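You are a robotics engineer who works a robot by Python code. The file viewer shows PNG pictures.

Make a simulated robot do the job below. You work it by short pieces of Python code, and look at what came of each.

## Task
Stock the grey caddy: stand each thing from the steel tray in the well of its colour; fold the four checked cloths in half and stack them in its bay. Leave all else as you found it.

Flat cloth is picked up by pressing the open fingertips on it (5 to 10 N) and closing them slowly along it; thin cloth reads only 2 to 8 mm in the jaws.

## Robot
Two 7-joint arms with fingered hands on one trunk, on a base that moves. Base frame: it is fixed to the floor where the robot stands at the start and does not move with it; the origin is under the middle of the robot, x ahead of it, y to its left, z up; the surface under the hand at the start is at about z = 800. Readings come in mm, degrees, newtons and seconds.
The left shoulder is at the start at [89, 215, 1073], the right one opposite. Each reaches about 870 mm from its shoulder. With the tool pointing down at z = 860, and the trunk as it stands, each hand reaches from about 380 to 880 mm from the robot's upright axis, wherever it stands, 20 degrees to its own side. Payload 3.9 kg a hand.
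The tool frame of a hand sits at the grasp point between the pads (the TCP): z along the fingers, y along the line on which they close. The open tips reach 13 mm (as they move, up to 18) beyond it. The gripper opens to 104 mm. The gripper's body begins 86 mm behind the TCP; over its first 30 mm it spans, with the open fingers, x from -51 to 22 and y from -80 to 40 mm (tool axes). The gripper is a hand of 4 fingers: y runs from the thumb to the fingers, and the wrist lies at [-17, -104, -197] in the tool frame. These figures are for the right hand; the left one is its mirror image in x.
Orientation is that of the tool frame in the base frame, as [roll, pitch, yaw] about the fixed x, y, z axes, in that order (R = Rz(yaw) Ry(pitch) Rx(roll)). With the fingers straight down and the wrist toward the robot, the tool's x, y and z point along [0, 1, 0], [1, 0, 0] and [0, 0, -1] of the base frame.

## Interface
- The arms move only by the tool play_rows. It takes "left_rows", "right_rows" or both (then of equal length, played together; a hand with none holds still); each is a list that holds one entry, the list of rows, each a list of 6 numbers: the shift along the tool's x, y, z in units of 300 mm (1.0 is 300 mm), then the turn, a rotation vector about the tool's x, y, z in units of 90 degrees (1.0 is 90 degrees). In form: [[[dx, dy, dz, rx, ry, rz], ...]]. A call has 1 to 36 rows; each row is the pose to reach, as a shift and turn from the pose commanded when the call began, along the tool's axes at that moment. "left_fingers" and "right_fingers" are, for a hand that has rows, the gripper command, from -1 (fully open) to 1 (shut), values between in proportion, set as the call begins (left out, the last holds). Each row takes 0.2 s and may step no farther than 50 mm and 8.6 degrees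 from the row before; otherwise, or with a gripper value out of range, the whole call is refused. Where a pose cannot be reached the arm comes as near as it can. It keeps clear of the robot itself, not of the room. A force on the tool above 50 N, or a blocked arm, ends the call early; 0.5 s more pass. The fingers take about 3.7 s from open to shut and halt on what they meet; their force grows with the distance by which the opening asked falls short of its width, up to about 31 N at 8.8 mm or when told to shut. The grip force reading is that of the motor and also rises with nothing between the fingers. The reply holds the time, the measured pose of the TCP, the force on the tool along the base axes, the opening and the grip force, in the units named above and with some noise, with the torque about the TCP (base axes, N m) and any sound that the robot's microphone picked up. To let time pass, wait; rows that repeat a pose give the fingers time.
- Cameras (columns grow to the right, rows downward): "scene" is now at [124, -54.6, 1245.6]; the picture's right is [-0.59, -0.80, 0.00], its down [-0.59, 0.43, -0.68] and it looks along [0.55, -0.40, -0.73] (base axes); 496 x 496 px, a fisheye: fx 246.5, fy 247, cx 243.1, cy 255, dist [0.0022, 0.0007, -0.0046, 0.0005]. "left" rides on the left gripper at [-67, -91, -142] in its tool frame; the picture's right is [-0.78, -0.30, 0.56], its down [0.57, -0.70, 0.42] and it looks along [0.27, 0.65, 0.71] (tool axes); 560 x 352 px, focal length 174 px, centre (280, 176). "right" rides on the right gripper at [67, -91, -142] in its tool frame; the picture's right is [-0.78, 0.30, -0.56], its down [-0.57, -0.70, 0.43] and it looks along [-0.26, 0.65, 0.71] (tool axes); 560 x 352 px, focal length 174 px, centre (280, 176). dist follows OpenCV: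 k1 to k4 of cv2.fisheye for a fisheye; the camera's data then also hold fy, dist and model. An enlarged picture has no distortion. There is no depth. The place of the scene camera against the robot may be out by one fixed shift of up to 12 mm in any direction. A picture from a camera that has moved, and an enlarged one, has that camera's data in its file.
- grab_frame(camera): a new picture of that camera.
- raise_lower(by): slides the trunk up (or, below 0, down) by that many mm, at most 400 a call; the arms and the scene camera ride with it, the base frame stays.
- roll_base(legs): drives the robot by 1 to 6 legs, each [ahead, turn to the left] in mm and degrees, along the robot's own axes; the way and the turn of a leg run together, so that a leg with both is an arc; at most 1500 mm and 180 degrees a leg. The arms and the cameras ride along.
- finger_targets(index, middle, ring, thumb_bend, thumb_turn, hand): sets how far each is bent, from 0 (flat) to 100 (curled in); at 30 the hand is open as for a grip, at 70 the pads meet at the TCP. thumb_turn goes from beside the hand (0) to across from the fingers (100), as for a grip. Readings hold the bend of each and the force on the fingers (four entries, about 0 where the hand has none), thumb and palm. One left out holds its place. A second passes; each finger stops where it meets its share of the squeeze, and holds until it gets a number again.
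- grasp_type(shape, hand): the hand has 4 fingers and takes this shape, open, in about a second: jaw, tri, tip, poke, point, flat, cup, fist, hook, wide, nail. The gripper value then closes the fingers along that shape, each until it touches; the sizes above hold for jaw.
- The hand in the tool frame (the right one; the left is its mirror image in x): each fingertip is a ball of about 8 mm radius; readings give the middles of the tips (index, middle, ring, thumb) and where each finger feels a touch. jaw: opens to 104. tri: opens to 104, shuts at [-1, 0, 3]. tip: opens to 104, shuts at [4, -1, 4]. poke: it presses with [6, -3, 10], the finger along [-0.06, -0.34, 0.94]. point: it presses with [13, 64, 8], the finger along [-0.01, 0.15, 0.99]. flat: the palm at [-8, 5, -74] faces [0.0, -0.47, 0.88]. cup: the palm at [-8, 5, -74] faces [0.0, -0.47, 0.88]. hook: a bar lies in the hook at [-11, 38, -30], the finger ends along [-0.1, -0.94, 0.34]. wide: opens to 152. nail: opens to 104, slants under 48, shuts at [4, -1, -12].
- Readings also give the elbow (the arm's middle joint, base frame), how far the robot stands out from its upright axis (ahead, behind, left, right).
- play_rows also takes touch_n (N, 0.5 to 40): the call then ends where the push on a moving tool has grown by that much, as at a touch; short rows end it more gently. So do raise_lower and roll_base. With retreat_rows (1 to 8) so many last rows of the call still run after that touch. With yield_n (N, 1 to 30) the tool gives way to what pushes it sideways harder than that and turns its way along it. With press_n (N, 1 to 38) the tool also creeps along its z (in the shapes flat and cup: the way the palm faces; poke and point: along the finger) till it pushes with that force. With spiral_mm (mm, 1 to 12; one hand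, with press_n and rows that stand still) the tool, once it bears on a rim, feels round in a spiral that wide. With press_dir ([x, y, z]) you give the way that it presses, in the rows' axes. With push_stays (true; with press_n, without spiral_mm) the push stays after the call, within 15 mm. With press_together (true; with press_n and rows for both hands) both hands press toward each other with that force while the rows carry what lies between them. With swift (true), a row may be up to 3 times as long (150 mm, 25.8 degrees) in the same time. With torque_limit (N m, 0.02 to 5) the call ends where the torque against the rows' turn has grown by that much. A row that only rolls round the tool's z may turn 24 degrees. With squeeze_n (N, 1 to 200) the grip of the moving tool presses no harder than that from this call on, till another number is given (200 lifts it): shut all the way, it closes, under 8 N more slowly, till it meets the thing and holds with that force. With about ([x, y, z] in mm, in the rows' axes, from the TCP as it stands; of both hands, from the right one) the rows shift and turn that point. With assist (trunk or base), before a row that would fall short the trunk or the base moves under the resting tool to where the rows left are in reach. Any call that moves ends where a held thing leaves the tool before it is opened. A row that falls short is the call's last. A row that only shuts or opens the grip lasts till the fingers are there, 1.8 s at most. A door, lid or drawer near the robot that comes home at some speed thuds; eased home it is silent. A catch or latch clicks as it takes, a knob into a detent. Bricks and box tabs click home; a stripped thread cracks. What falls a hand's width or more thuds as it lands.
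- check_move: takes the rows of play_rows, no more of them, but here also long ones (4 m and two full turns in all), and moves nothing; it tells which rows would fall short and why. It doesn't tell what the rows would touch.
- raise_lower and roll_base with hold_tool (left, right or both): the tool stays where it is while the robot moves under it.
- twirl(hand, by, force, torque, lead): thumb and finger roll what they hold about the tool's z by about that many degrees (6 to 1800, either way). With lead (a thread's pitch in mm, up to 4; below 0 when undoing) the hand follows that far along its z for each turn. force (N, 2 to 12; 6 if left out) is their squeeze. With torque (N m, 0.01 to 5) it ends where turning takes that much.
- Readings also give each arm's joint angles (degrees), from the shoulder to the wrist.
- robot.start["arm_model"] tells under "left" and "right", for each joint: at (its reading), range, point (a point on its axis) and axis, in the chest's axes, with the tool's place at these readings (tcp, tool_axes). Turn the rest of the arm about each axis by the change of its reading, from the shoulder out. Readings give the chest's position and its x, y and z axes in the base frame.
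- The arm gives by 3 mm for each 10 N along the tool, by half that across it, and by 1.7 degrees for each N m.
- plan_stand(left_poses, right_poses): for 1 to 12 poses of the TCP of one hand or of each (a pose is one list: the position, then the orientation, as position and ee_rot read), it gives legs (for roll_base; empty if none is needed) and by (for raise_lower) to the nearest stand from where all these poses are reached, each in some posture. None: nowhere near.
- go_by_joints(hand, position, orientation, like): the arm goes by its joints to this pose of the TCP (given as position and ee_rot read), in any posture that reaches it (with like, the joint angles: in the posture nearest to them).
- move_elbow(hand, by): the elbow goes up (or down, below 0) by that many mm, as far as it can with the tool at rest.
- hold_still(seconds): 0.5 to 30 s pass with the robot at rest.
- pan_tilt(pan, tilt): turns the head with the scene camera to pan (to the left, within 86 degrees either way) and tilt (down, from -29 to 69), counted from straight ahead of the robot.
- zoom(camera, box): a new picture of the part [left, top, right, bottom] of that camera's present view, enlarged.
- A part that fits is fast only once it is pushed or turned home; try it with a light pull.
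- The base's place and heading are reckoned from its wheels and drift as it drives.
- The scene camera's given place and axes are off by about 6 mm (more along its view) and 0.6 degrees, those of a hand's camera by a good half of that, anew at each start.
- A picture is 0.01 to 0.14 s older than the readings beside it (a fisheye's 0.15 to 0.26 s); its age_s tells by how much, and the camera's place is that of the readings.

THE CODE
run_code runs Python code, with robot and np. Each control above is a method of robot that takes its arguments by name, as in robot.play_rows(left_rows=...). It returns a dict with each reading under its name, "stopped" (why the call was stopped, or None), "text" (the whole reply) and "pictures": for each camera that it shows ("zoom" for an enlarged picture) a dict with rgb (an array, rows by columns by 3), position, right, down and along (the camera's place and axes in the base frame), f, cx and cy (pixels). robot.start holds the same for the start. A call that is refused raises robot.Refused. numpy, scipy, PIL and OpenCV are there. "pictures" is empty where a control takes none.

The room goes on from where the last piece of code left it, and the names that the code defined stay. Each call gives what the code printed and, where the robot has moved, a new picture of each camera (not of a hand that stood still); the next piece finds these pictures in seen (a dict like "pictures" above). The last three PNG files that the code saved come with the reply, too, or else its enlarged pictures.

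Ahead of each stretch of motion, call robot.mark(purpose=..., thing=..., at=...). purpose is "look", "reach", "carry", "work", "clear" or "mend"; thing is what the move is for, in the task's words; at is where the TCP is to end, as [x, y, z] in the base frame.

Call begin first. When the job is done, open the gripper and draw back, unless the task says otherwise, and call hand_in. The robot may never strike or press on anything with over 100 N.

Request:
begin()

```text
The code runs in /workdir/runs/start0.
time_s: 0.0
left_position: [604.8, -43.6, 1077.0]
left_ee_rot: [179.9, 0.2, 90.0]
left_ft_force: [0.0, 0.0, 0.0]
left_ft_torque: [0.0, 0.0, 0.0]
left_grip_width: 103.6
left_finger_force: 0.1
left_shape: jaw
left_bend: [30.0, 30.0, 30.0, 30.0, 98.0]
left_finger forces: [0.0, 0.0, 0.0, 0.0, 0.1, 0.0]
left_fingertips: [[-11.6, 58.9, 3.0], [11.0, 60.7, 3.8], [34.9, 59.8, 0.5], [0.1, -60.0, 1.0]]
left_joint angles: [109.0, 40.5, -69.7, 71.7, -100.9, 86.0, -125.1]
left_elbow: [348.1, 270.0, 1193.9]
right_position: [386.5, -467.9, 1042.6]
right_ee_rot: [-179.8, -0.4, 89.9]
right_ft_force: [0.0, 0.0, 0.0]
right_ft_torque: [0.0, 0.0, 0.0]
right_grip_width: 103.6
right_finger_force: 0.0
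right_shape: jaw
right_bend: [30.0, 30.0, 30.0, 30.0, 98.0]
right_finger forces: [0.0, 0.1, 0.0, 0.0, 0.0, 0.0]
right_fingertips: [[11.2, 59.4, 2.6], [-10.5, 60.2, 4.9], [-35.2, 58.3, -0.4], [-0.3, -60.1, 0.8]]
right_joint angles: [-19.7, 73.5, 61.4, 126.4, 89.5, -97.6, 18.8]
right_elbow: [29.9, -506.0, 994.1]
trunk travel left (down, up): [-499.0, 441.0]
robot x, y, heading: [0.6, -3.4, -0.1]
stands out: [680.0, 240.0, 340.0, 570.0]
chest position: [0.3, -0.2, 1046.5]
chest axes: [[1.0, 0.0, -0.0002], [0.0, 1.0, 0.0002], [0.0002, -0.0002, 1.0]]
head pan, tilt: [-36.4, 47.1]
at 0 s; pictures: scene, right, left
```

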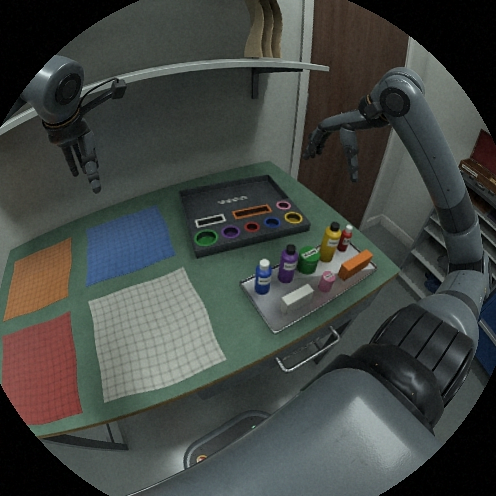

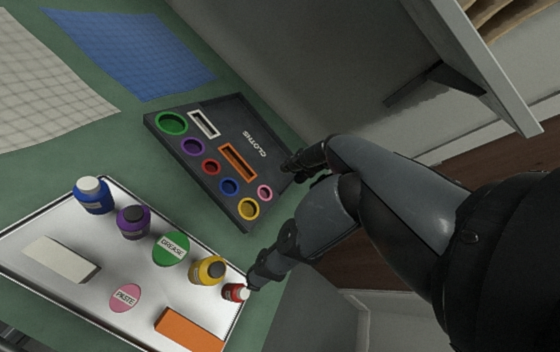

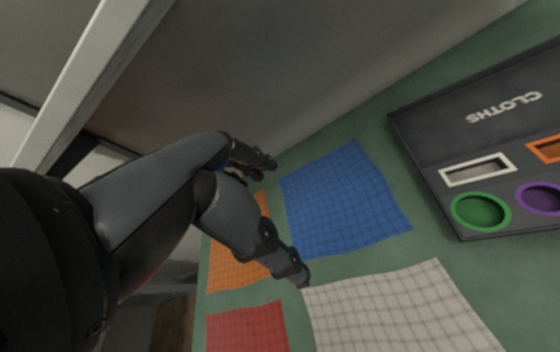

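```python
import json
print(robot.start.keys())
for k,v in robot.start['pictures'].items():
    print(k,{a:(b if a!='rgb' else b.shape) for a,b in v.items()})
print(json.dumps(robot.start['arm_model']))
print([m for m in dir(robot) if not m.startswith('_')])
z1=robot.zoom(camera='scene',box=[170,160,320,270])
z2=robot.zoom(camera='scene',box=[230,210,390,340])
for z in (z1,z2):
    print({a:(b if a!='rgb' else b.shape) for a,b in z['pictures']['zoom'].items()})
print(z1['text'])
```

```text
dict_keys(['stopped', 'text', 'time_s', 'left_position', 'left_ee_rot', 'left_ft_force', 'left_ft_torque', 'left_grip_width', 'left_finger_force', 'left_shape', 'left_bend', 'left_finger forces', 'left_fingertips', 'left_joint angles', 'left_elbow', 'right_position', 'right_ee_rot', 'right_ft_force', 'right_ft_torque', 'right_grip_width', 'right_finger_force', 'right_shape', 'right_bend', 'right_finger forces', 'right_fingertips', 'right_joint angles', 'right_elbow', 'trunk travel left (down, up)', 'robot x, y, heading', 'stands out', 'chest position', 'chest axes', 'head pan, tilt', 'pictures', 'arm_model'])
scene {'position': array([ 124. ,  -54.6, 1245.6]), 'right': array([-0.5934, -0.8049,  0.    ]), 'down': array([-0.5899,  0.435 , -0.6803]), 'along': array([ 0.5475, -0.4037, -0.733 ]), 'f': 246.5, 'cx': 243.1, 'cy': 255.0, 'fy': 247.0, 'dist': array([ 0.0022,  0.0007, -0.0046,  0.0005]), 'model': 'fisheye', 'age_s': 0.183, 'rgb': (496, 496, 3)}
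right {'position': array([ 296.2, -401.7, 1185.8]), 'right': array([ 0.2965, -0.7796,  0.5517]), 'down': array([-0.7034, -0.569 , -0.4259]), 'along': array([ 0.646 , -0.2618, -0.7171]), 'f': 174.2, 'cx': 280.0, 'cy': 176.0, 'age_s': 0.052, 'rgb': (352, 560, 3)}
left {'position': array([ 513.9, -111.2, 1219.5]), 'right': array([-0.2954, -0.7783, -0.5541]), 'down': array([-0.7005,  0.5709, -0.4283]), 'along': array([ 0.6496,  0.2616, -0.7138]), 'f': 174.2, 'cx': 280.0, 'cy': 176.0, 'age_s': 0.034, 'rgb': (352, 560, 3)}
{"left": {"at": [109.0, 40.53, -69.67, 71.65, -100.93, 86.0, -125.08], "range": [[-66.0, 170.0], [-23.0, 147.0], [-147.0, 147.0], [2.0, 144.0], [-164.0, 164.0], [-115.0, 115.0], [-172.0, 172.0]], "point": [[69.8, 153.7, 0.1], [89.3, 215.2, 26.1], [164.6, 240.3, 61.0], [347.4, 270.6, 147.7], [424.1, 198.8, 189.4], [499.7, -25.6, 227.1], [532.8, -25.8, 183.2]], "axis": [[0.0, -0.9554, -0.2954], [-0.3258, -0.2793, 0.9033], [-0.8681, -0.2902, -0.4028], [0.4356, -0.0561, -0.8984], [-0.4993, 0.8154, -0.2929], [0.6528, 0.5763, 0.4916], [-0.6032, 0.0028, 0.7976]], "slides": [false, false, false, false, false, false, false], "tcp": [604.4, -43.1, 30.8], "tool_axes": [[0.0002, 1.0, -0.0034], [1.0, -0.0001, 0.0017], [0.0017, -0.0034, -1.0]]}, "right": {"at": [-19.75, 73.54, 61.44, 126.41, 89.53, -97.59, 18.85], "range": [[-66.0, 170.0], [-23.0, 147.0], [-147.0, 147.0], [2.0, 144.0], [-164.0, 164.0], [-115.0, 115.0], [-172.0, 172.0]], "point": [[69.8, -153.4, 0.1], [62.9, -222.5, 1.3], [46.7, -304.9, -20.6], [29.5, -506.3, -52.4], [110.7, -500.2, 26.2], [282.2, -485.6, 193.0], [315.2, -485.4, 149.0]], "axis": [[0.0, -0.9553, 0.2957], [-0.9412, 0.0999, 0.3226], [-0.1872, -0.9494, -0.2521], [-0.6923, -0.0546, 0.7196], [0.672, 0.3146, 0.6704], [0.2572, -0.9481, 0.1871], [0.5996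, 0.0048, -0.8003]], "slides": [false, false, false, false, false, false, false], "tcp": [386.2, -467.6, -3.7], "tool_axes": [[0.0014, 1.0, 0.0071], [1.0, -0.0014, -0.0027], [-0.0027, 0.0071, -1.0]]}}
['Refused', 'start']
{'position': array([ 124. ,  -54.6, 1245.6]), 'right': array([-0.5934, -0.8049,  0.    ]), 'down': array([-0.5899,  0.435 , -0.6803]), 'along': array([ 0.5475, -0.4037, -0.733 ]), 'f': 748.9, 'cx': 241.1, 'cy': 381.2, 'age_s': 0.183, 'rgb': (496, 496, 3)}
{'position': array([ 124. ,  -54.6, 1245.6]), 'right': array([-0.5934, -0.8049,  0.    ]), 'down': array([-0.5899,  0.435 , -0.6803]), 'along': array([ 0.5475, -0.4037, -0.733 ]), 'f': 646.8, 'cx': 35.5, 'cy': 182.7, 'age_s': 0.183, 'rgb': (496, 496, 3)}
3.04 times; it has an f, cx and cy of its own
at 0 s; pictures: 002_zoom.png, 003_zoom.png
```

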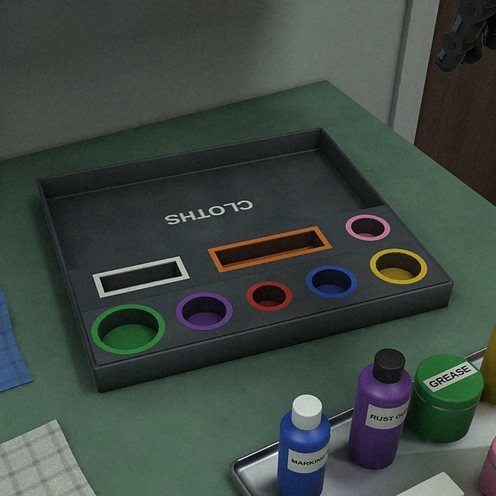

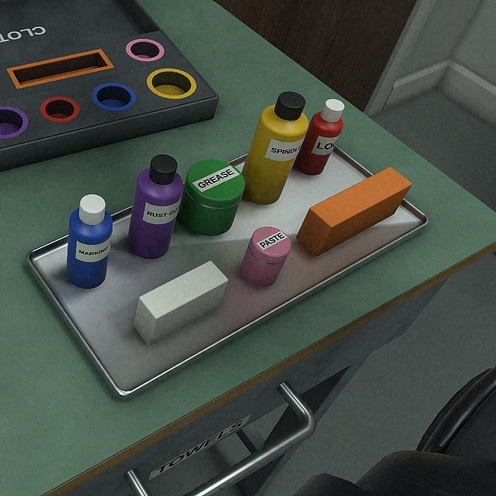

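```python
import cv2, numpy as np
from PIL import Image
from scipy.spatial.transform import Rotation as Rot
from scipy.optimize import least_squares
np.set_printoptions(precision=1,suppress=True,linewidth=160)
def Rm(rpy): return Rot.from_euler('xyz',rpy,degrees=True).as_matrix()
def rpy(R): return Rot.from_matrix(R).as_euler('xyz',degrees=True)
def camR(p): return np.array([p['right'],p['down'],p['along']],float)
def proj(p,X):
    X=np.asarray(X,float); q=(X-np.array(p['position']))@camR(p).T
    if p.get('model')=='fisheye':
        r=np.hypot(q[...,0],q[...,1]); th=np.arctan2(r,q[...,2]); k=p['dist']
        td=th*(1+k[0]*th**2+k[1]*th**4+k[2]*th**6+k[3]*th**8); s=td/np.maximum(r,1e-9)
        return np.stack([p['cx']+p['f']*q[...,0]*s,p['cy']+p['fy']*q[...,1]*s],-1)
    z=np.where(q[...,2]>1,q[...,2],1e-3)
    return np.stack([p['cx']+p['f']*q[...,0]/z,p['cy']+p['f']*q[...,1]/z],-1)
def ray(p,uv):
    u,v=uv
    if p.get('model')=='fisheye':
        a=(u-p['cx'])/p['f']; b=(v-p['cy'])/p['fy']; td=np.hypot(a,b); k=p['dist']; th=td
        for _ in range(12): th=td/(1+k[0]*th**2+k[1]*th**4+k[2]*th**6+k[3]*th**8)
        d=np.array([a/td*np.sin(th),b/td*np.sin(th),np.cos(th)])
    else: d=np.array([(u-p['cx'])/p['f'],(v-p['cy'])/p['f'],1.0])
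    d=d@camR(p); return d/np.linalg.norm(d)
def onz(p,uv,z):
    d=ray(p,uv); o=np.array(p['position'],float); return o+d*(z-o[2])/d[2]
def tri(obs):
    A=np.zeros((3,3)); b=np.zeros(3)
    for p,uv in obs:
        d=ray(p,uv); M=np.eye(3)-np.outer(d,d); A+=M; b+=M@np.array(p['position'],float)
    X=np.linalg.solve(A,b)
    return X,[round(float(np.linalg.norm(np.cross(X-np.array(p['position']),ray(p,uv)))),1) for p,uv in obs]
def topview(p,z,xr,yr,s=1.0,grid=50):
    xs=np.arange(xr[1],xr[0],-1/s); ys=np.arange(yr[1],yr[0],-1/s)
    Y,X=np.meshgrid(ys,xs); P=np.stack([X,Y,np.full_like(X,z)],-1)
    uv=proj(p,P).astype(np.float32)
    im=cv2.remap(p['rgb'],uv[...,0]-0.5,uv[...,1]-0.5,cv2.INTER_CUBIC)
    im=np.ascontiguousarray(im)
    if grid:
        ov=im.copy()
        for x in range(int(np.ceil(xr[0]/grid))*grid,int(xr[1])+1,grid):
            r=int(round((xr[1]-x)*s)); cv2.line(ov,(0,r),(im.shape[1],r),(255,255,0),1)
        for y in range(int(np.ceil(yr[0]/grid))*grid,int(yr[1])+1,grid):
            c=int(round((yr[1]-y)*s)); cv2.line(ov,(c,0),(c,im.shape[0]),(255,255,0),1)
        im=cv2.addWeighted(im,0.75,ov,0.25,0)
        for x in range(int(np.ceil(xr[0]/grid))*grid,int(xr[1])+1,grid):
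            r=int(round((xr[1]-x)*s)); cv2.putText(im,str(x),(2,r-2),0,0.4,(255,255,0),1)
        for y in range(int(np.ceil(yr[0]/grid))*grid,int(yr[1])+1,grid):
            c=int(round((yr[1]-y)*s)); cv2.putText(im,str(y),(c+2,12),0,0.4,(255,255,0),1)
    return im
def save(im,n): Image.fromarray(im).save(n)
def Z(cam,box): return robot.zoom(camera=cam,box=[int(b) for b in box])['pictures']['zoom']
S0=robot.start['pictures']
save(topview(S0['scene'],800,(150,850),(-750,450),0.9),'t1.png')
save(topview(S0['right'],800,(150,850),(-750,450),0.9),'t2.png')
save(topview(S0['left'],800,(150,850),(-750,450),0.9),'t3.png')
```

```text
at 0 s; pictures: t1.png, t2.png, t3.png
```

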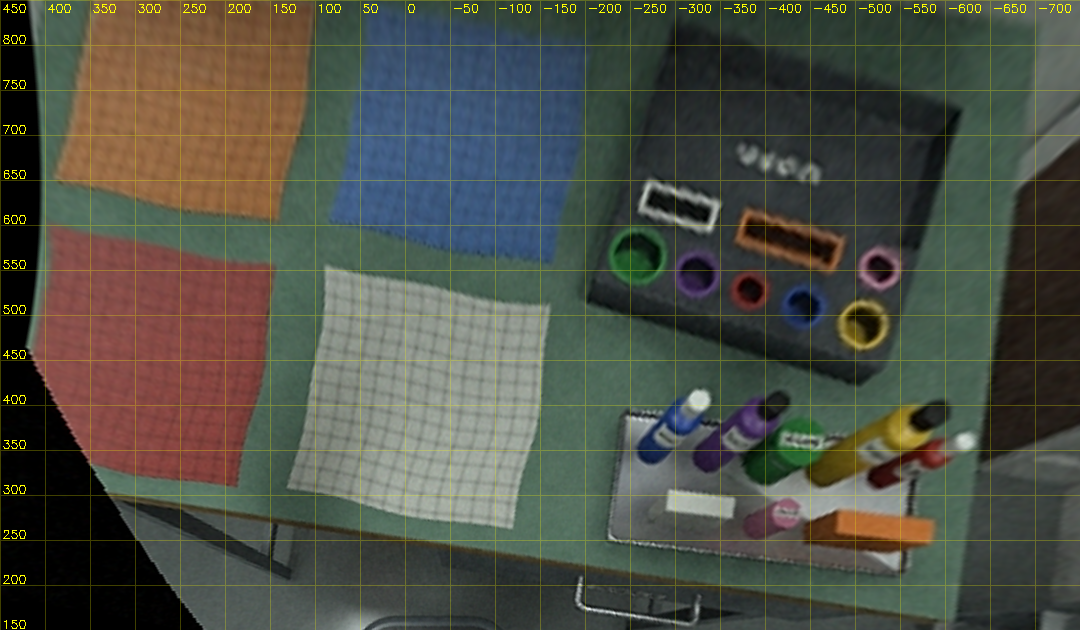

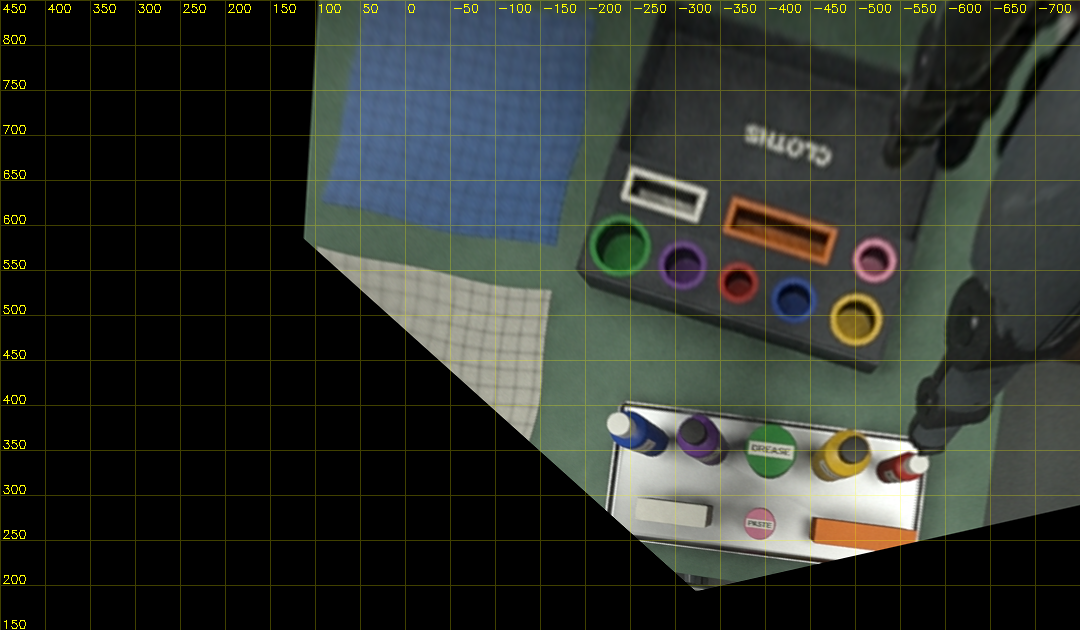

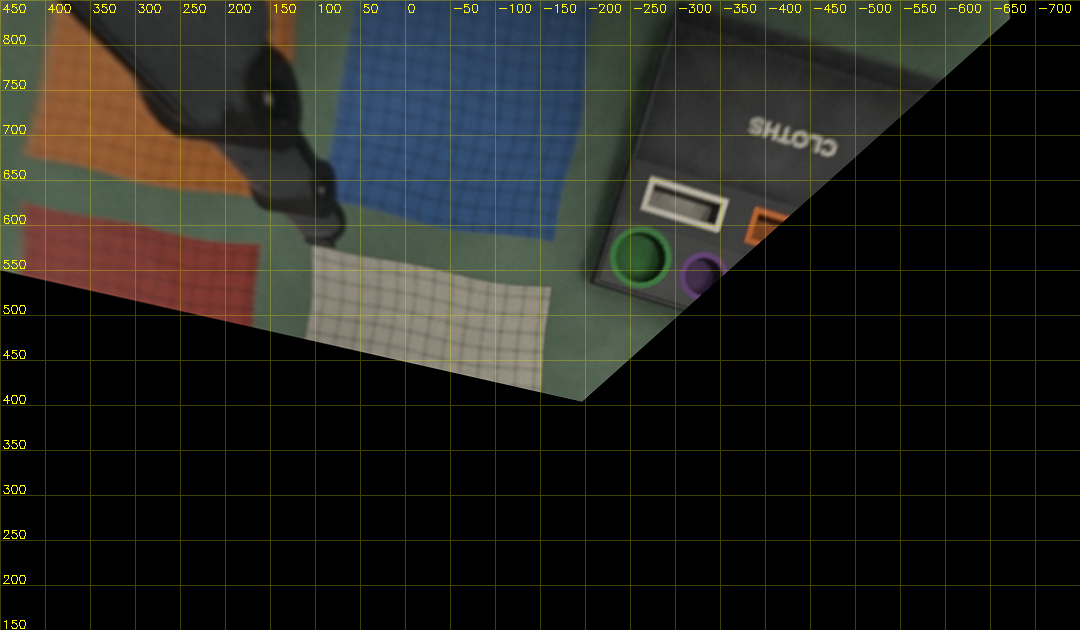

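```python
zr1=Z('right',[130,80,310,240]); zr2=Z('right',[0,160,260,352]); zl1=Z('left',[370,40,560,260])
for z in (zr1,zr2,zl1): print({a:(b if a!='rgb' else b.shape) for a,b in z.items()})
```

```text
{'position': array([ 296.2, -401.7, 1185.8]), 'right': array([ 0.3, -0.8,  0.6]), 'down': array([-0.7, -0.6, -0.4]), 'along': array([ 0.6, -0.3, -0.7]), 'f': 383.2, 'cx': 412.0, 'cy': 211.2, 'age_s': 0.052, 'rgb': (352, 560, 3)}
{'position': array([ 296.2, -401.7, 1185.8]), 'right': array([ 0.3, -0.8,  0.6]), 'down': array([-0.7, -0.6, -0.4]), 'along': array([ 0.6, -0.3, -0.7]), 'f': 319.3, 'cx': 513.3, 'cy': 29.3, 'age_s': 0.052, 'rgb': (352, 560, 3)}
{'position': array([ 513.9, -111.2, 1219.5]), 'right': array([-0.3, -0.8, -0.6]), 'down': array([-0.7,  0.6, -0.4]), 'along': array([ 0.6,  0.3, -0.7]), 'f': 278.7, 'cx': 112.0, 'cy': 217.6, 'age_s': 0.034, 'rgb': (352, 560, 3)}
at 0 s; pictures: 004_zoom.png, 005_zoom.png, 006_zoom.png
```

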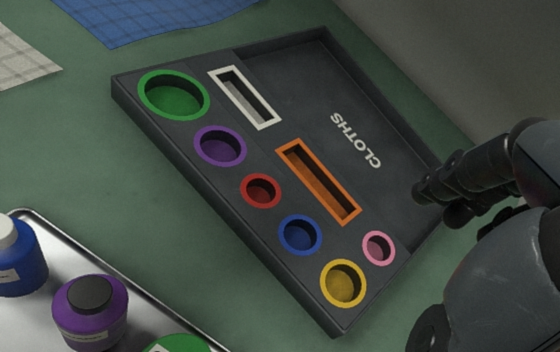

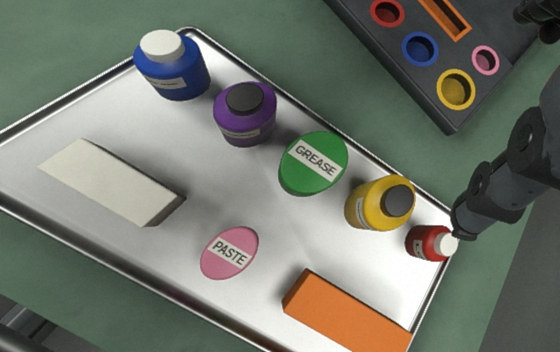

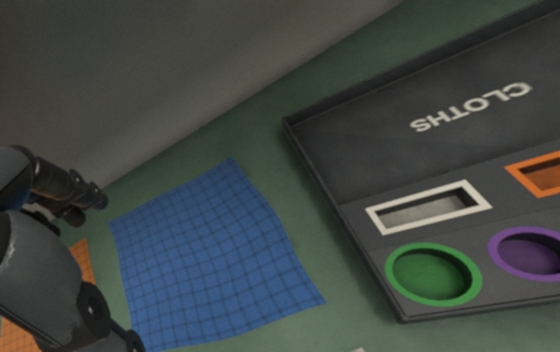

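```python
np.set_printoptions(precision=2,suppress=True,linewidth=160)
def tiles(cam,box,step):
    out=[]
    W,H=(496,496) if cam=='scene' else (560,352)
    sx=step; sy=step if cam=='scene' else int(step*352/560)
    nx=max(1,int(np.ceil((box[2]-box[0])/(sx*0.8)))); ny=max(1,int(np.ceil((box[3]-box[1])/(sy*0.8))))
    for i in range(nx):
        for j in range(ny):
            cx=box[0]+(i+.5)*(box[2]-box[0])/nx; cy=box[1]+(j+.5)*(box[3]-box[1])/ny
            l=int(np.clip(cx-sx/2,0,W-sx)); t=int(np.clip(cy-sy/2,0,H-sy))
            out.append(Z(cam,[l,t,l+sx,t+sy]))
    return out
def topm(ps,z,xr,yr,s=1.0,grid=50,cor=None):
    xs=xr[1]-(np.arange(int((xr[1]-xr[0])*s))+.5)/s; ys=yr[1]-(np.arange(int((yr[1]-yr[0])*s))+.5)/s
    Y,X=np.meshgrid(ys,xs); P=np.stack([X,Y,np.full_like(X,z)],-1)
    im=np.zeros(X.shape+(3,),np.uint8); best=np.full(X.shape,-1e9)
    for p in ps:
        if cor is not None: p=cor(p)
        uv=proj(p,P).astype(np.float32); h,w=p['rgb'].shape[:2]
        m=np.minimum(np.minimum(uv[...,0],w-uv[...,0]),np.minimum(uv[...,1],h-uv[...,1]))
        t=cv2.remap(p['rgb'],np.clip(uv[...,0],-1e4,1e4)-0.5,np.clip(uv[...,1],-1e4,1e4)-0.5,cv2.INTER_CUBIC)
        k=(m>best)&(m>1); im[k]=t[k]; best[k]=m[k]
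    if grid: im=gridon(im,xr,yr,s,grid)
    return im
def gridon(im,xr,yr,s,grid):
    ov=im.copy()
    gx=range(int(np.ceil(xr[0]/grid))*grid,int(xr[1])+1,grid); gy=range(int(np.ceil(yr[0]/grid))*grid,int(yr[1])+1,grid)
    for x in gx:
        r=int((xr[1]-x)*s); cv2.line(ov,(0,r),(im.shape[1],r),(255,255,0),1)
    for y in gy:
        c=int((yr[1]-y)*s); cv2.line(ov,(c,0),(c,im.shape[0]),(255,255,0),1)
    im=cv2.addWeighted(im,0.75,ov,0.25,0)
    for x in gx:
        r=int((xr[1]-x)*s); cv2.putText(im,str(x),(2,r-2),0,0.4,(255,255,0),1)
    for y in gy:
        c=int((yr[1]-y)*s); cv2.putText(im,str(y),(c+2,12),0,0.4,(255,255,0),1)
    return im
TS=tiles('scene',[0,160,390,430],90)
TR=tiles('right',[0,0,310,352],130)
TL=tiles('left',[200,40,560,352],130)
print(len(TS),len(TR),len(TL))
xr,yr=(420,830),(-620,-160)
save(topm(TS,830,xr,yr,2),'t1.png');save(topm(TR,830,xr,yr,2),'t2.png');save(topm(TL,830,xr,yr,2),'t3.png')
```

```text
24 18 20
at 0 s; pictures: t1.png, t2.png, t3.png
```

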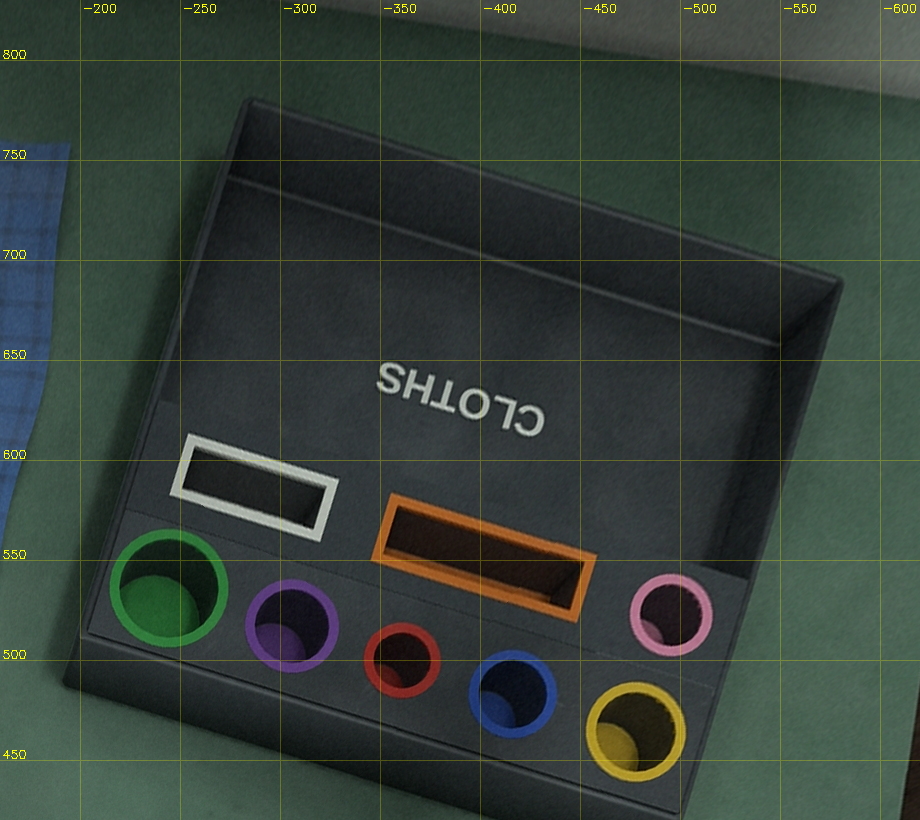

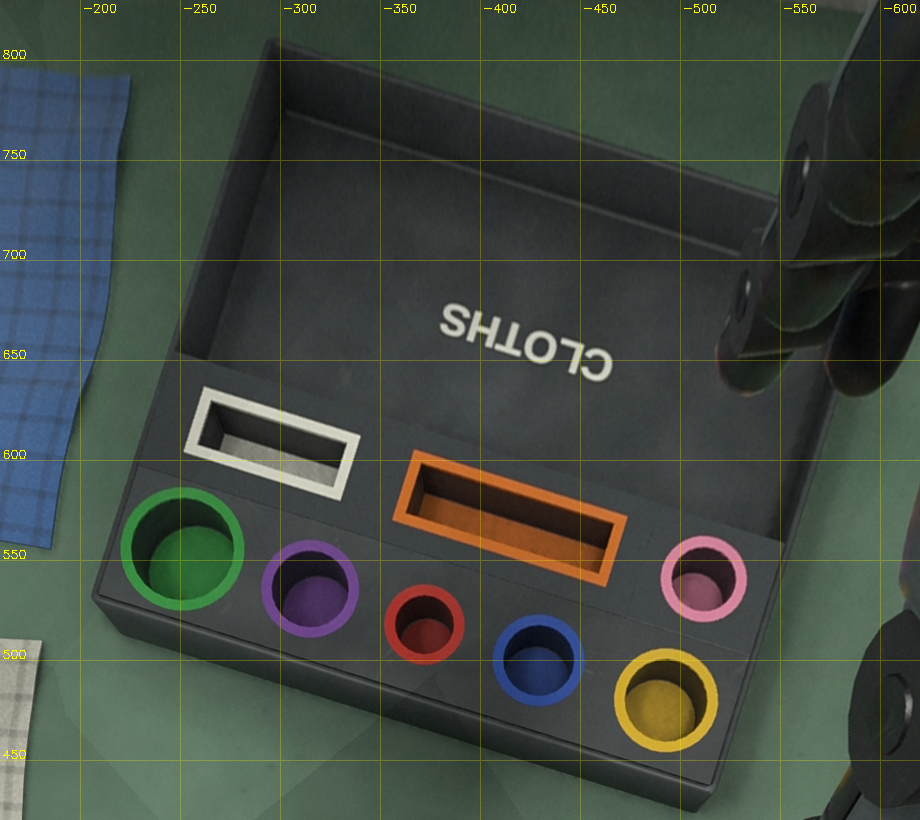

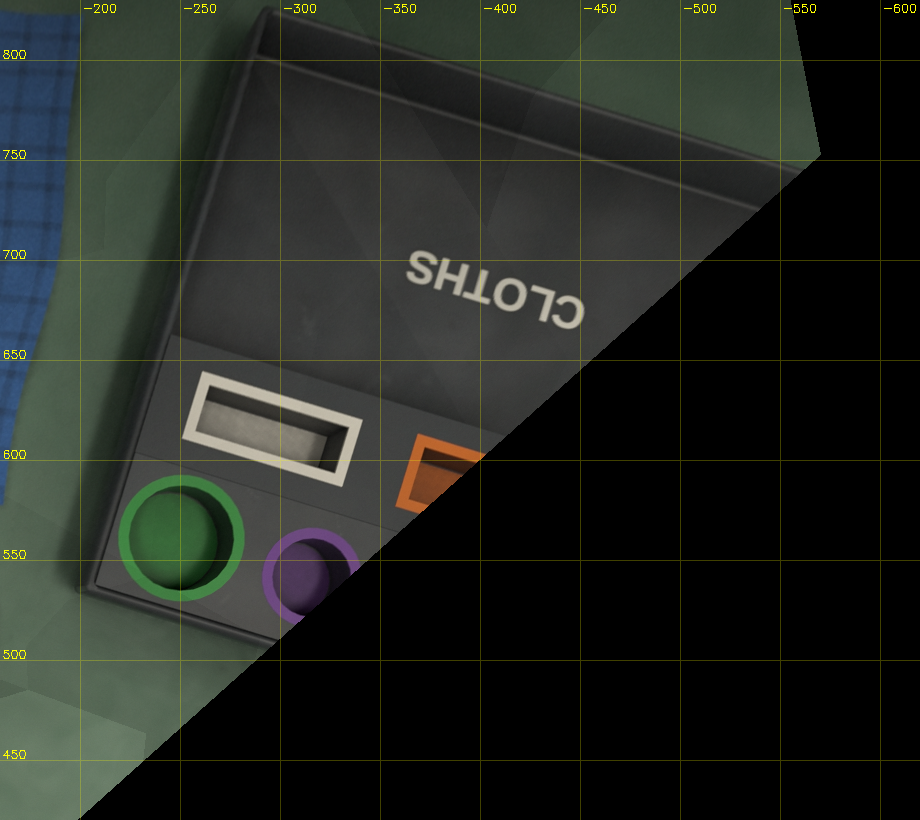

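```python
xr,yr=(180,460),(-640,-190)
save(topm(TS,845,xr,yr,2),'t1.png');save(topm(TR,845,xr,yr,2),'t2.png')
save(topm(TS,800,(220,940),(-260,460),1.3),'t3.png')
```

```text
at 0 s; pictures: t1.png, t2.png, t3.png
```

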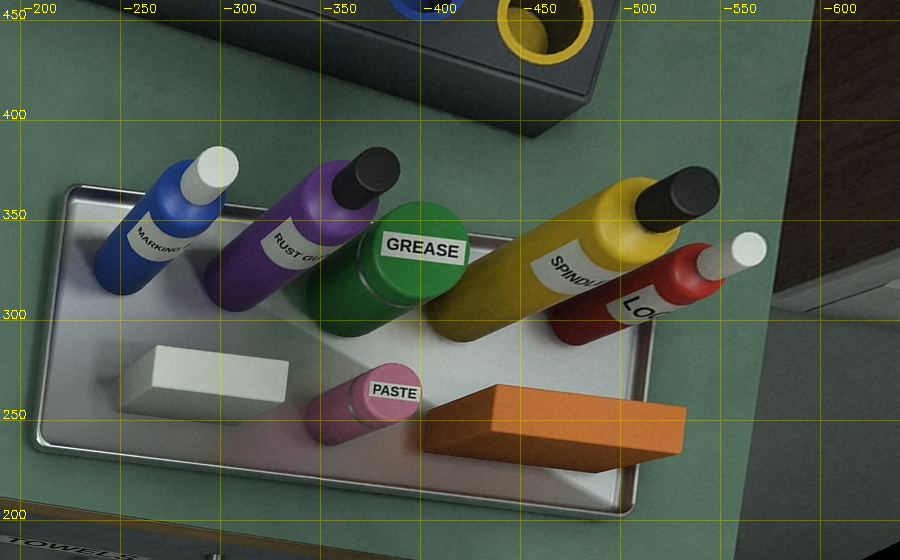

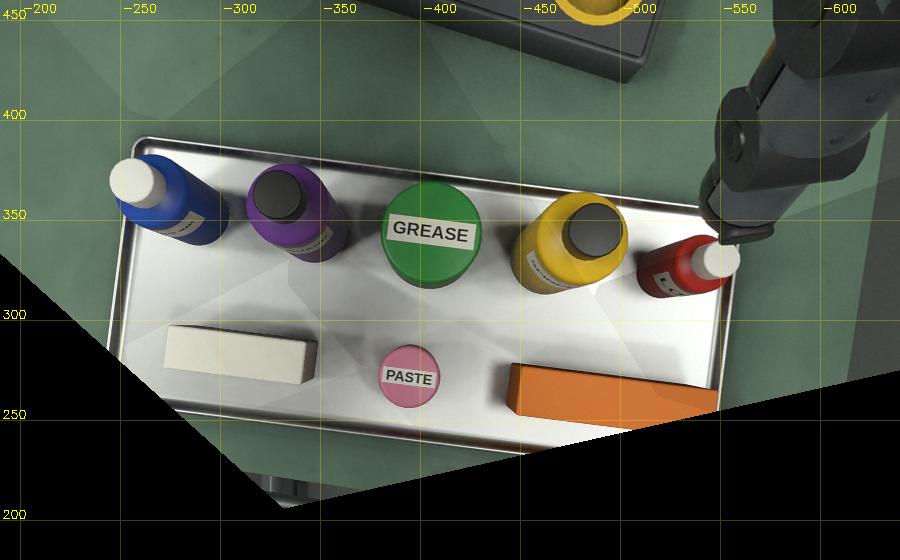

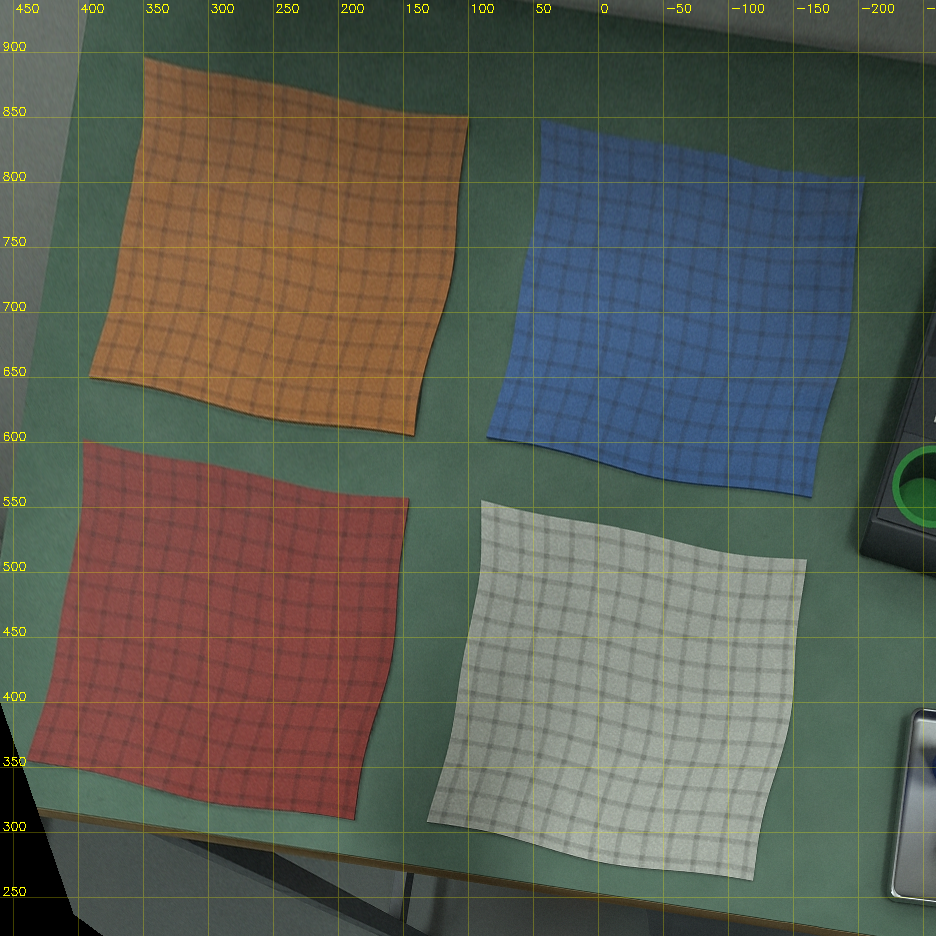

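```python
save(topm(TR,800,(220,940),(-260,460),1.3),'t1.png')
save(topm(TL,800,(220,940),(-260,460),1.3),'t2.png')
z=Z('scene',[0,0,340,240]); save(z['rgb'],'t3.png')
```

```text
at 0 s; pictures: t1.png, t2.png, t3.png
```

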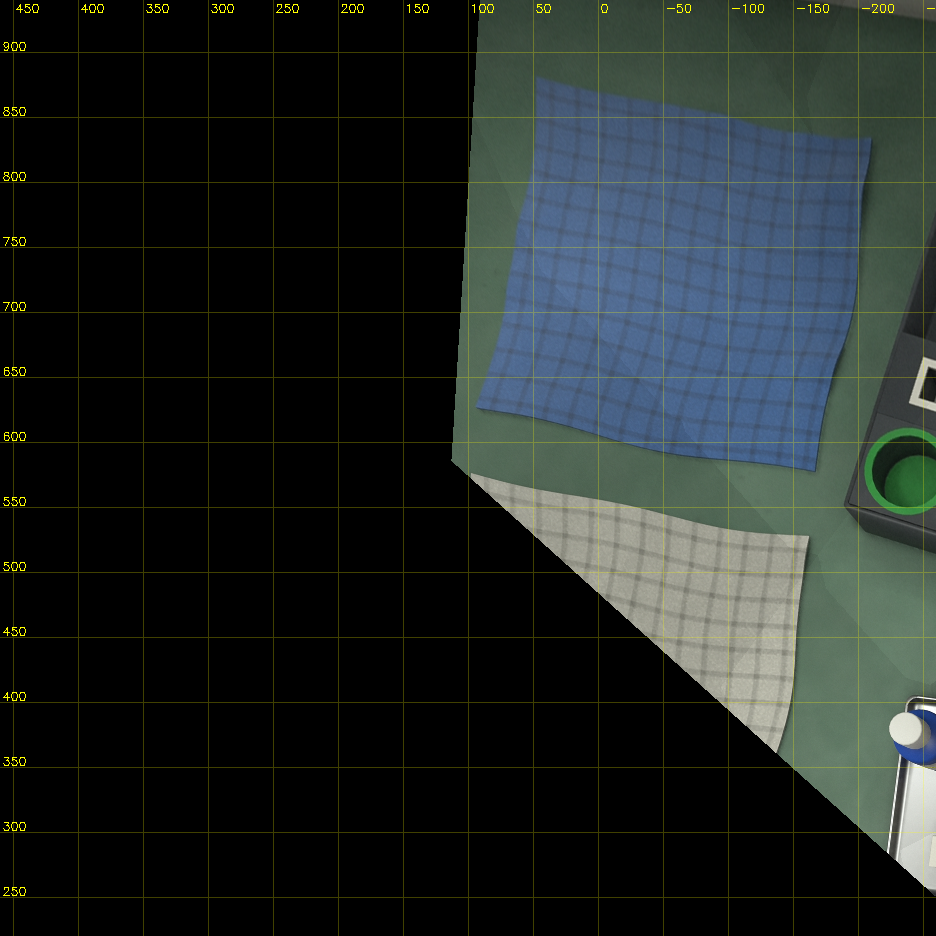

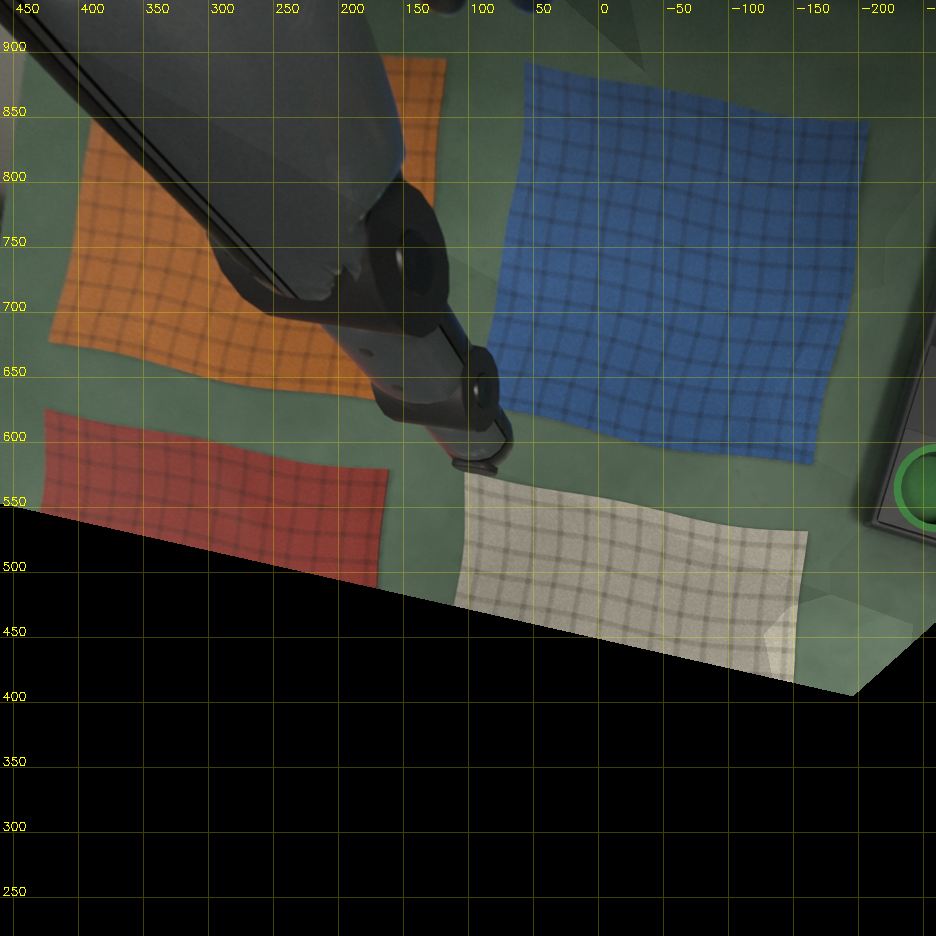

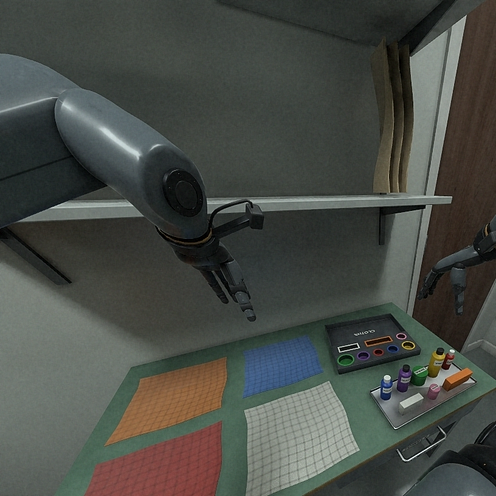

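```python
def P830(c,r): return np.array([830-r/2,-160-c/2,830.])
def P800(c,r): return np.array([940-r/1.3,460-c/1.3,800.])
def P845(c,r): return np.array([460-r/2,-190-c/2,845.])
O={'scene':{},'right':{},'left':{}}
for cam,d in {'scene':dict(wg=(169,588),wp=(292,626),wr=(402,660),wb=(513,694),wy=(636,731),wk=(671,615),ww1=(188,433),ww2=(339,479),ww3=(320,542),ww4=(169,495),wo1=(391,492),wo2=(598,554),wo3=(578,623),wo4=(371,560),kFL=(249,97)),
 'right':dict(wg=(182,548),wp=(310,589),wr=(424,624),wb=(539,660),wy=(666,700),wk=(704,579),ww1=(204,386),ww2=(361,435),ww3=(341,500),ww4=(184,452),wo1=(414,449),wo2=(628,516),wo3=(607,586),wo4=(392,520),kFL=(271,38)),
 'left':dict(wg=(181,538),wp=(312,577),ww1=(202,371),ww2=(363,419),ww3=(343,487),ww4=(182,438),wo1=(417,433),wo4=(395,506),kFL=(268,6))}.items():
    for k,v in d.items(): O[cam][k]=P830(*v)
for cam,d in {'scene':dict(cbFL=(541,119),cbFR=(864,177),cbNR=(812,497),cbNL=(486,437),cwFL=(481,500),cwFR=(807,560),coFR=(469,116),coNL=(89,377),crFL=(83,439),crFR=(409,498),coNR=(415,436),coFL=(144,57),cwNL=(427,821),cwNR=(753,880),crNR=(355,820),crNL=(27,760)),
 'right':dict(cbFL=(536,76),cbFR=(872,138),cbNR=(816,471),cbNL=(476,408),cwFR=(809,536)),
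 'left':dict(cbFL=(524,62),cbFR=(869,122),cbNR=(814,464),cwFR=(808,532),coFR=(446,58),coNL=(48,342),crFL=(44,409),crFR=(390,469))}.items():
    for k,v in d.items(): O[cam][k]=P800(*v)
for cam,d in {'scene':dict(tb=(217,166),tp=(377,169),ty=(694,190),tr=(748,248),tg=(421,247),tk=(394,391),tw1=(156,346),tw2=(288,361),tw3=(285,402),tw4=(152,386),to1=(496,384),to4=(492,431)),
 'right':dict(tb=(132,179),tp=(277,193),ty=(596,229),tr=(721,258),tg=(431,231),tk=(409,376),tw1=(170,324),tw2=(306,341),tw3=(301,384),tw4=(164,367),to1=(519,365),to4=(516,414))}.items():
    for k,v in d.items(): O[cam][k]=P845(*v)
names=sorted(O['scene']); cams=['scene','right','left']
def unit(v): return np.asarray(v,float)/np.linalg.norm(v)
def resid(x):
    r=[]; X=x[20:].reshape(-1,3)
    for i,c in enumerate(cams):
        dp=x[6*i:6*i+3]; dr=x[6*i+3:6*i+6]; R=Rot.from_rotvec(np.radians(dr)).as_matrix(); o=S0[c]['position']
        r+=list(dp/(10 if i==0 else 3.5))+list(dr/(0.5 if i==0 else 0.35))
        for k,P in O[c].items():
            d=R@unit(P-o); r+=list(np.cross(X[names.index(k)]-o-dp,d)/0.4)
    for j,k in enumerate(names):
        if k[0]=='c': r.append((X[j,2]-x[18])/0.7)
        if k[0]=='w': r.append((X[j,2]-x[19])/0.2)
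    r.append((x[18]-801)/4)
    return np.array(r)
x0=np.r_[np.zeros(18),800,830,np.array([O['scene'][k] for k in names]).ravel()]
sol=least_squares(resid,x0); x=sol.x
print(x[:18].reshape(3,6),x[18:20],np.sqrt(np.mean(sol.fun**2)))
F={k:x[20:].reshape(-1,3)[j] for j,k in enumerate(names)}
for k in names: print(k,F[k])
BA=x[:18].reshape(3,6).copy()
```

```text
[[ 0.77  2.68 14.83 -0.12 -0.37  0.04]
 [-0.65  0.41  2.21 -0.21 -0.17  0.29]
 [ 0.56 -0.74 -4.77 -0.08  0.58 -0.24]] [801.96 830.77] 0.314934894773698
cbFL [879.96  49.86 802.11]
cbFR [ 834.52 -208.57  802.09]
cbNL [623.54  93.13 802.39]
cbNR [ 577.86 -166.75  801.39]
coFL [929.27 367.11 801.96]
coFR [882.68 107.81 802.11]
coNL [671.92 409.46 801.88]
coNR [625.06 149.74 801.96]
crFL [621.74 413.43 802.02]
crFR [575.58 154.09 801.68]
crNL [365.64 455.92 801.96]
crNR [318.4  196.15 801.96]
cwFL [573.93  97.07 801.96]
cwFR [ 526.73 -162.26  802.03]
cwNL [317.7  139.13 801.96]
cwNR [ 271.2  -119.42  801.96]
kFL [ 816.47 -292.89  829.96]
tb [ 359.77 -276.61  894.31]
tg [ 344.31 -405.89  853.54]
tk [ 272.52 -395.49  848.97]
to1 [ 277.7  -450.83  845.98]
to4 [ 253.24 -449.42  845.28]
tp [ 351.79 -341.39  905.14]
tr [ 328.49 -535.69  882.86]
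tw1 [ 297.64 -275.06  844.43]
tw2 [ 289.56 -343.56  845.01]
tw3 [ 267.94 -341.33  845.81]
tw4 [ 276.21 -272.46  845.41]
ty [ 336.41 -471.3   914.9 ]
wb [ 501.8  -429.53  830.76]
wg [ 556.6  -250.01  830.81]
wk [ 543.37 -512.38  830.75]
wo1 [ 607.58 -366.16  830.77]
wo2 [ 574.98 -474.06  830.78]
wo3 [ 539.22 -463.63  830.76]
wo4 [ 571.72 -355.4   830.79]
wp [ 536.9  -314.32  830.78]
wr [ 519.47 -371.64  830.77]
ww1 [ 638.4  -260.38  830.75]
ww2 [ 614.51 -339.38  830.75]
ww3 [ 581.36 -329.49  830.77]
ww4 [ 605.5  -250.43  830.74]
wy [ 482.31 -493.54  830.77]
at 0 s; pictures: none, as the robot has not moved
```

```python
def mkcor(b):
    R=Rot.from_rotvec(np.radians(b[3:])).as_matrix()
    def cor(p):
        q=dict(p); q['position']=np.array(p['position'])+b[:3]
        for k in ('right','down','along'): q[k]=R@np.array(p[k])
        return q
    return cor
cS,cR,cL=[mkcor(b) for b in BA]
def sample(ps,P,cor=None):
    im=np.zeros(P.shape[:2]+(3,),np.uint8); best=np.full(P.shape[:2],-1e9)
    for p in ps:
        if cor is not None: p=cor(p)
        uv=proj(p,P).astype(np.float32); h,w=p['rgb'].shape[:2]
        m=np.minimum(np.minimum(uv[...,0],w-uv[...,0]),np.minimum(uv[...,1],h-uv[...,1]))
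        t=cv2.remap(p['rgb'],np.clip(uv[...,0],-1e4,1e4)-0.5,np.clip(uv[...,1],-1e4,1e4)-0.5,cv2.INTER_CUBIC)
        k=(m>best)&(m>1); im[k]=t[k]; best[k]=m[k]
    return im
def sideview(ps,c,zr,hw,s,cor=None,g=10):
    o=(cor(ps[0]) if cor else ps[0])['position']; d=unit([c[0]-o[0],c[1]-o[1],0]); r=np.array([d[1],-d[0],0])
    a=-hw+(np.arange(int(2*hw*s))+.5)/s; zs=zr[1]-(np.arange(int((zr[1]-zr[0])*s))+.5)/s
    A,ZZ=np.meshgrid(a,zs); P=np.array([c[0],c[1],0])+A[...,None]*r+ZZ[...,None]*np.array([0,0,1.])
    im=sample(ps,P,cor); ov=im.copy()
    for z in range(zr[0],zr[1],g):
        y=int((zr[1]-z)*s); cv2.line(ov,(0,y),(im.shape[1],y),(255,255,0),1); cv2.putText(ov,str(z),(0,y-2),0,0.35,(255,255,0),1)
    for t in range(-hw,hw,g):
        xx=int((t+hw)*s); cv2.line(ov,(xx,0),(xx,im.shape[0]),(255,255,0),1)
    return cv2.addWeighted(im,0.65,ov,0.35,0)
save(np.hstack([sideview(TS,F[k],(770,940),30,4,cS) for k in ('tb','tp','tg','ty','tr','tk')]),'t1.png')
save(topm(TR,830.8,(450,650),(-550,-210),4,grid=10,cor=cR),'t2.png')
# shelf
zs=Z('scene',[230,20,350,140]); zq=Z('right',[370,0,560,150])
save(np.hstack([zs['rgb'],cv2.resize(zq['rgb'],(789,496))]),'t3.png')
```

```text
at 0 s; pictures: t1.png, t2.png, t3.png
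```

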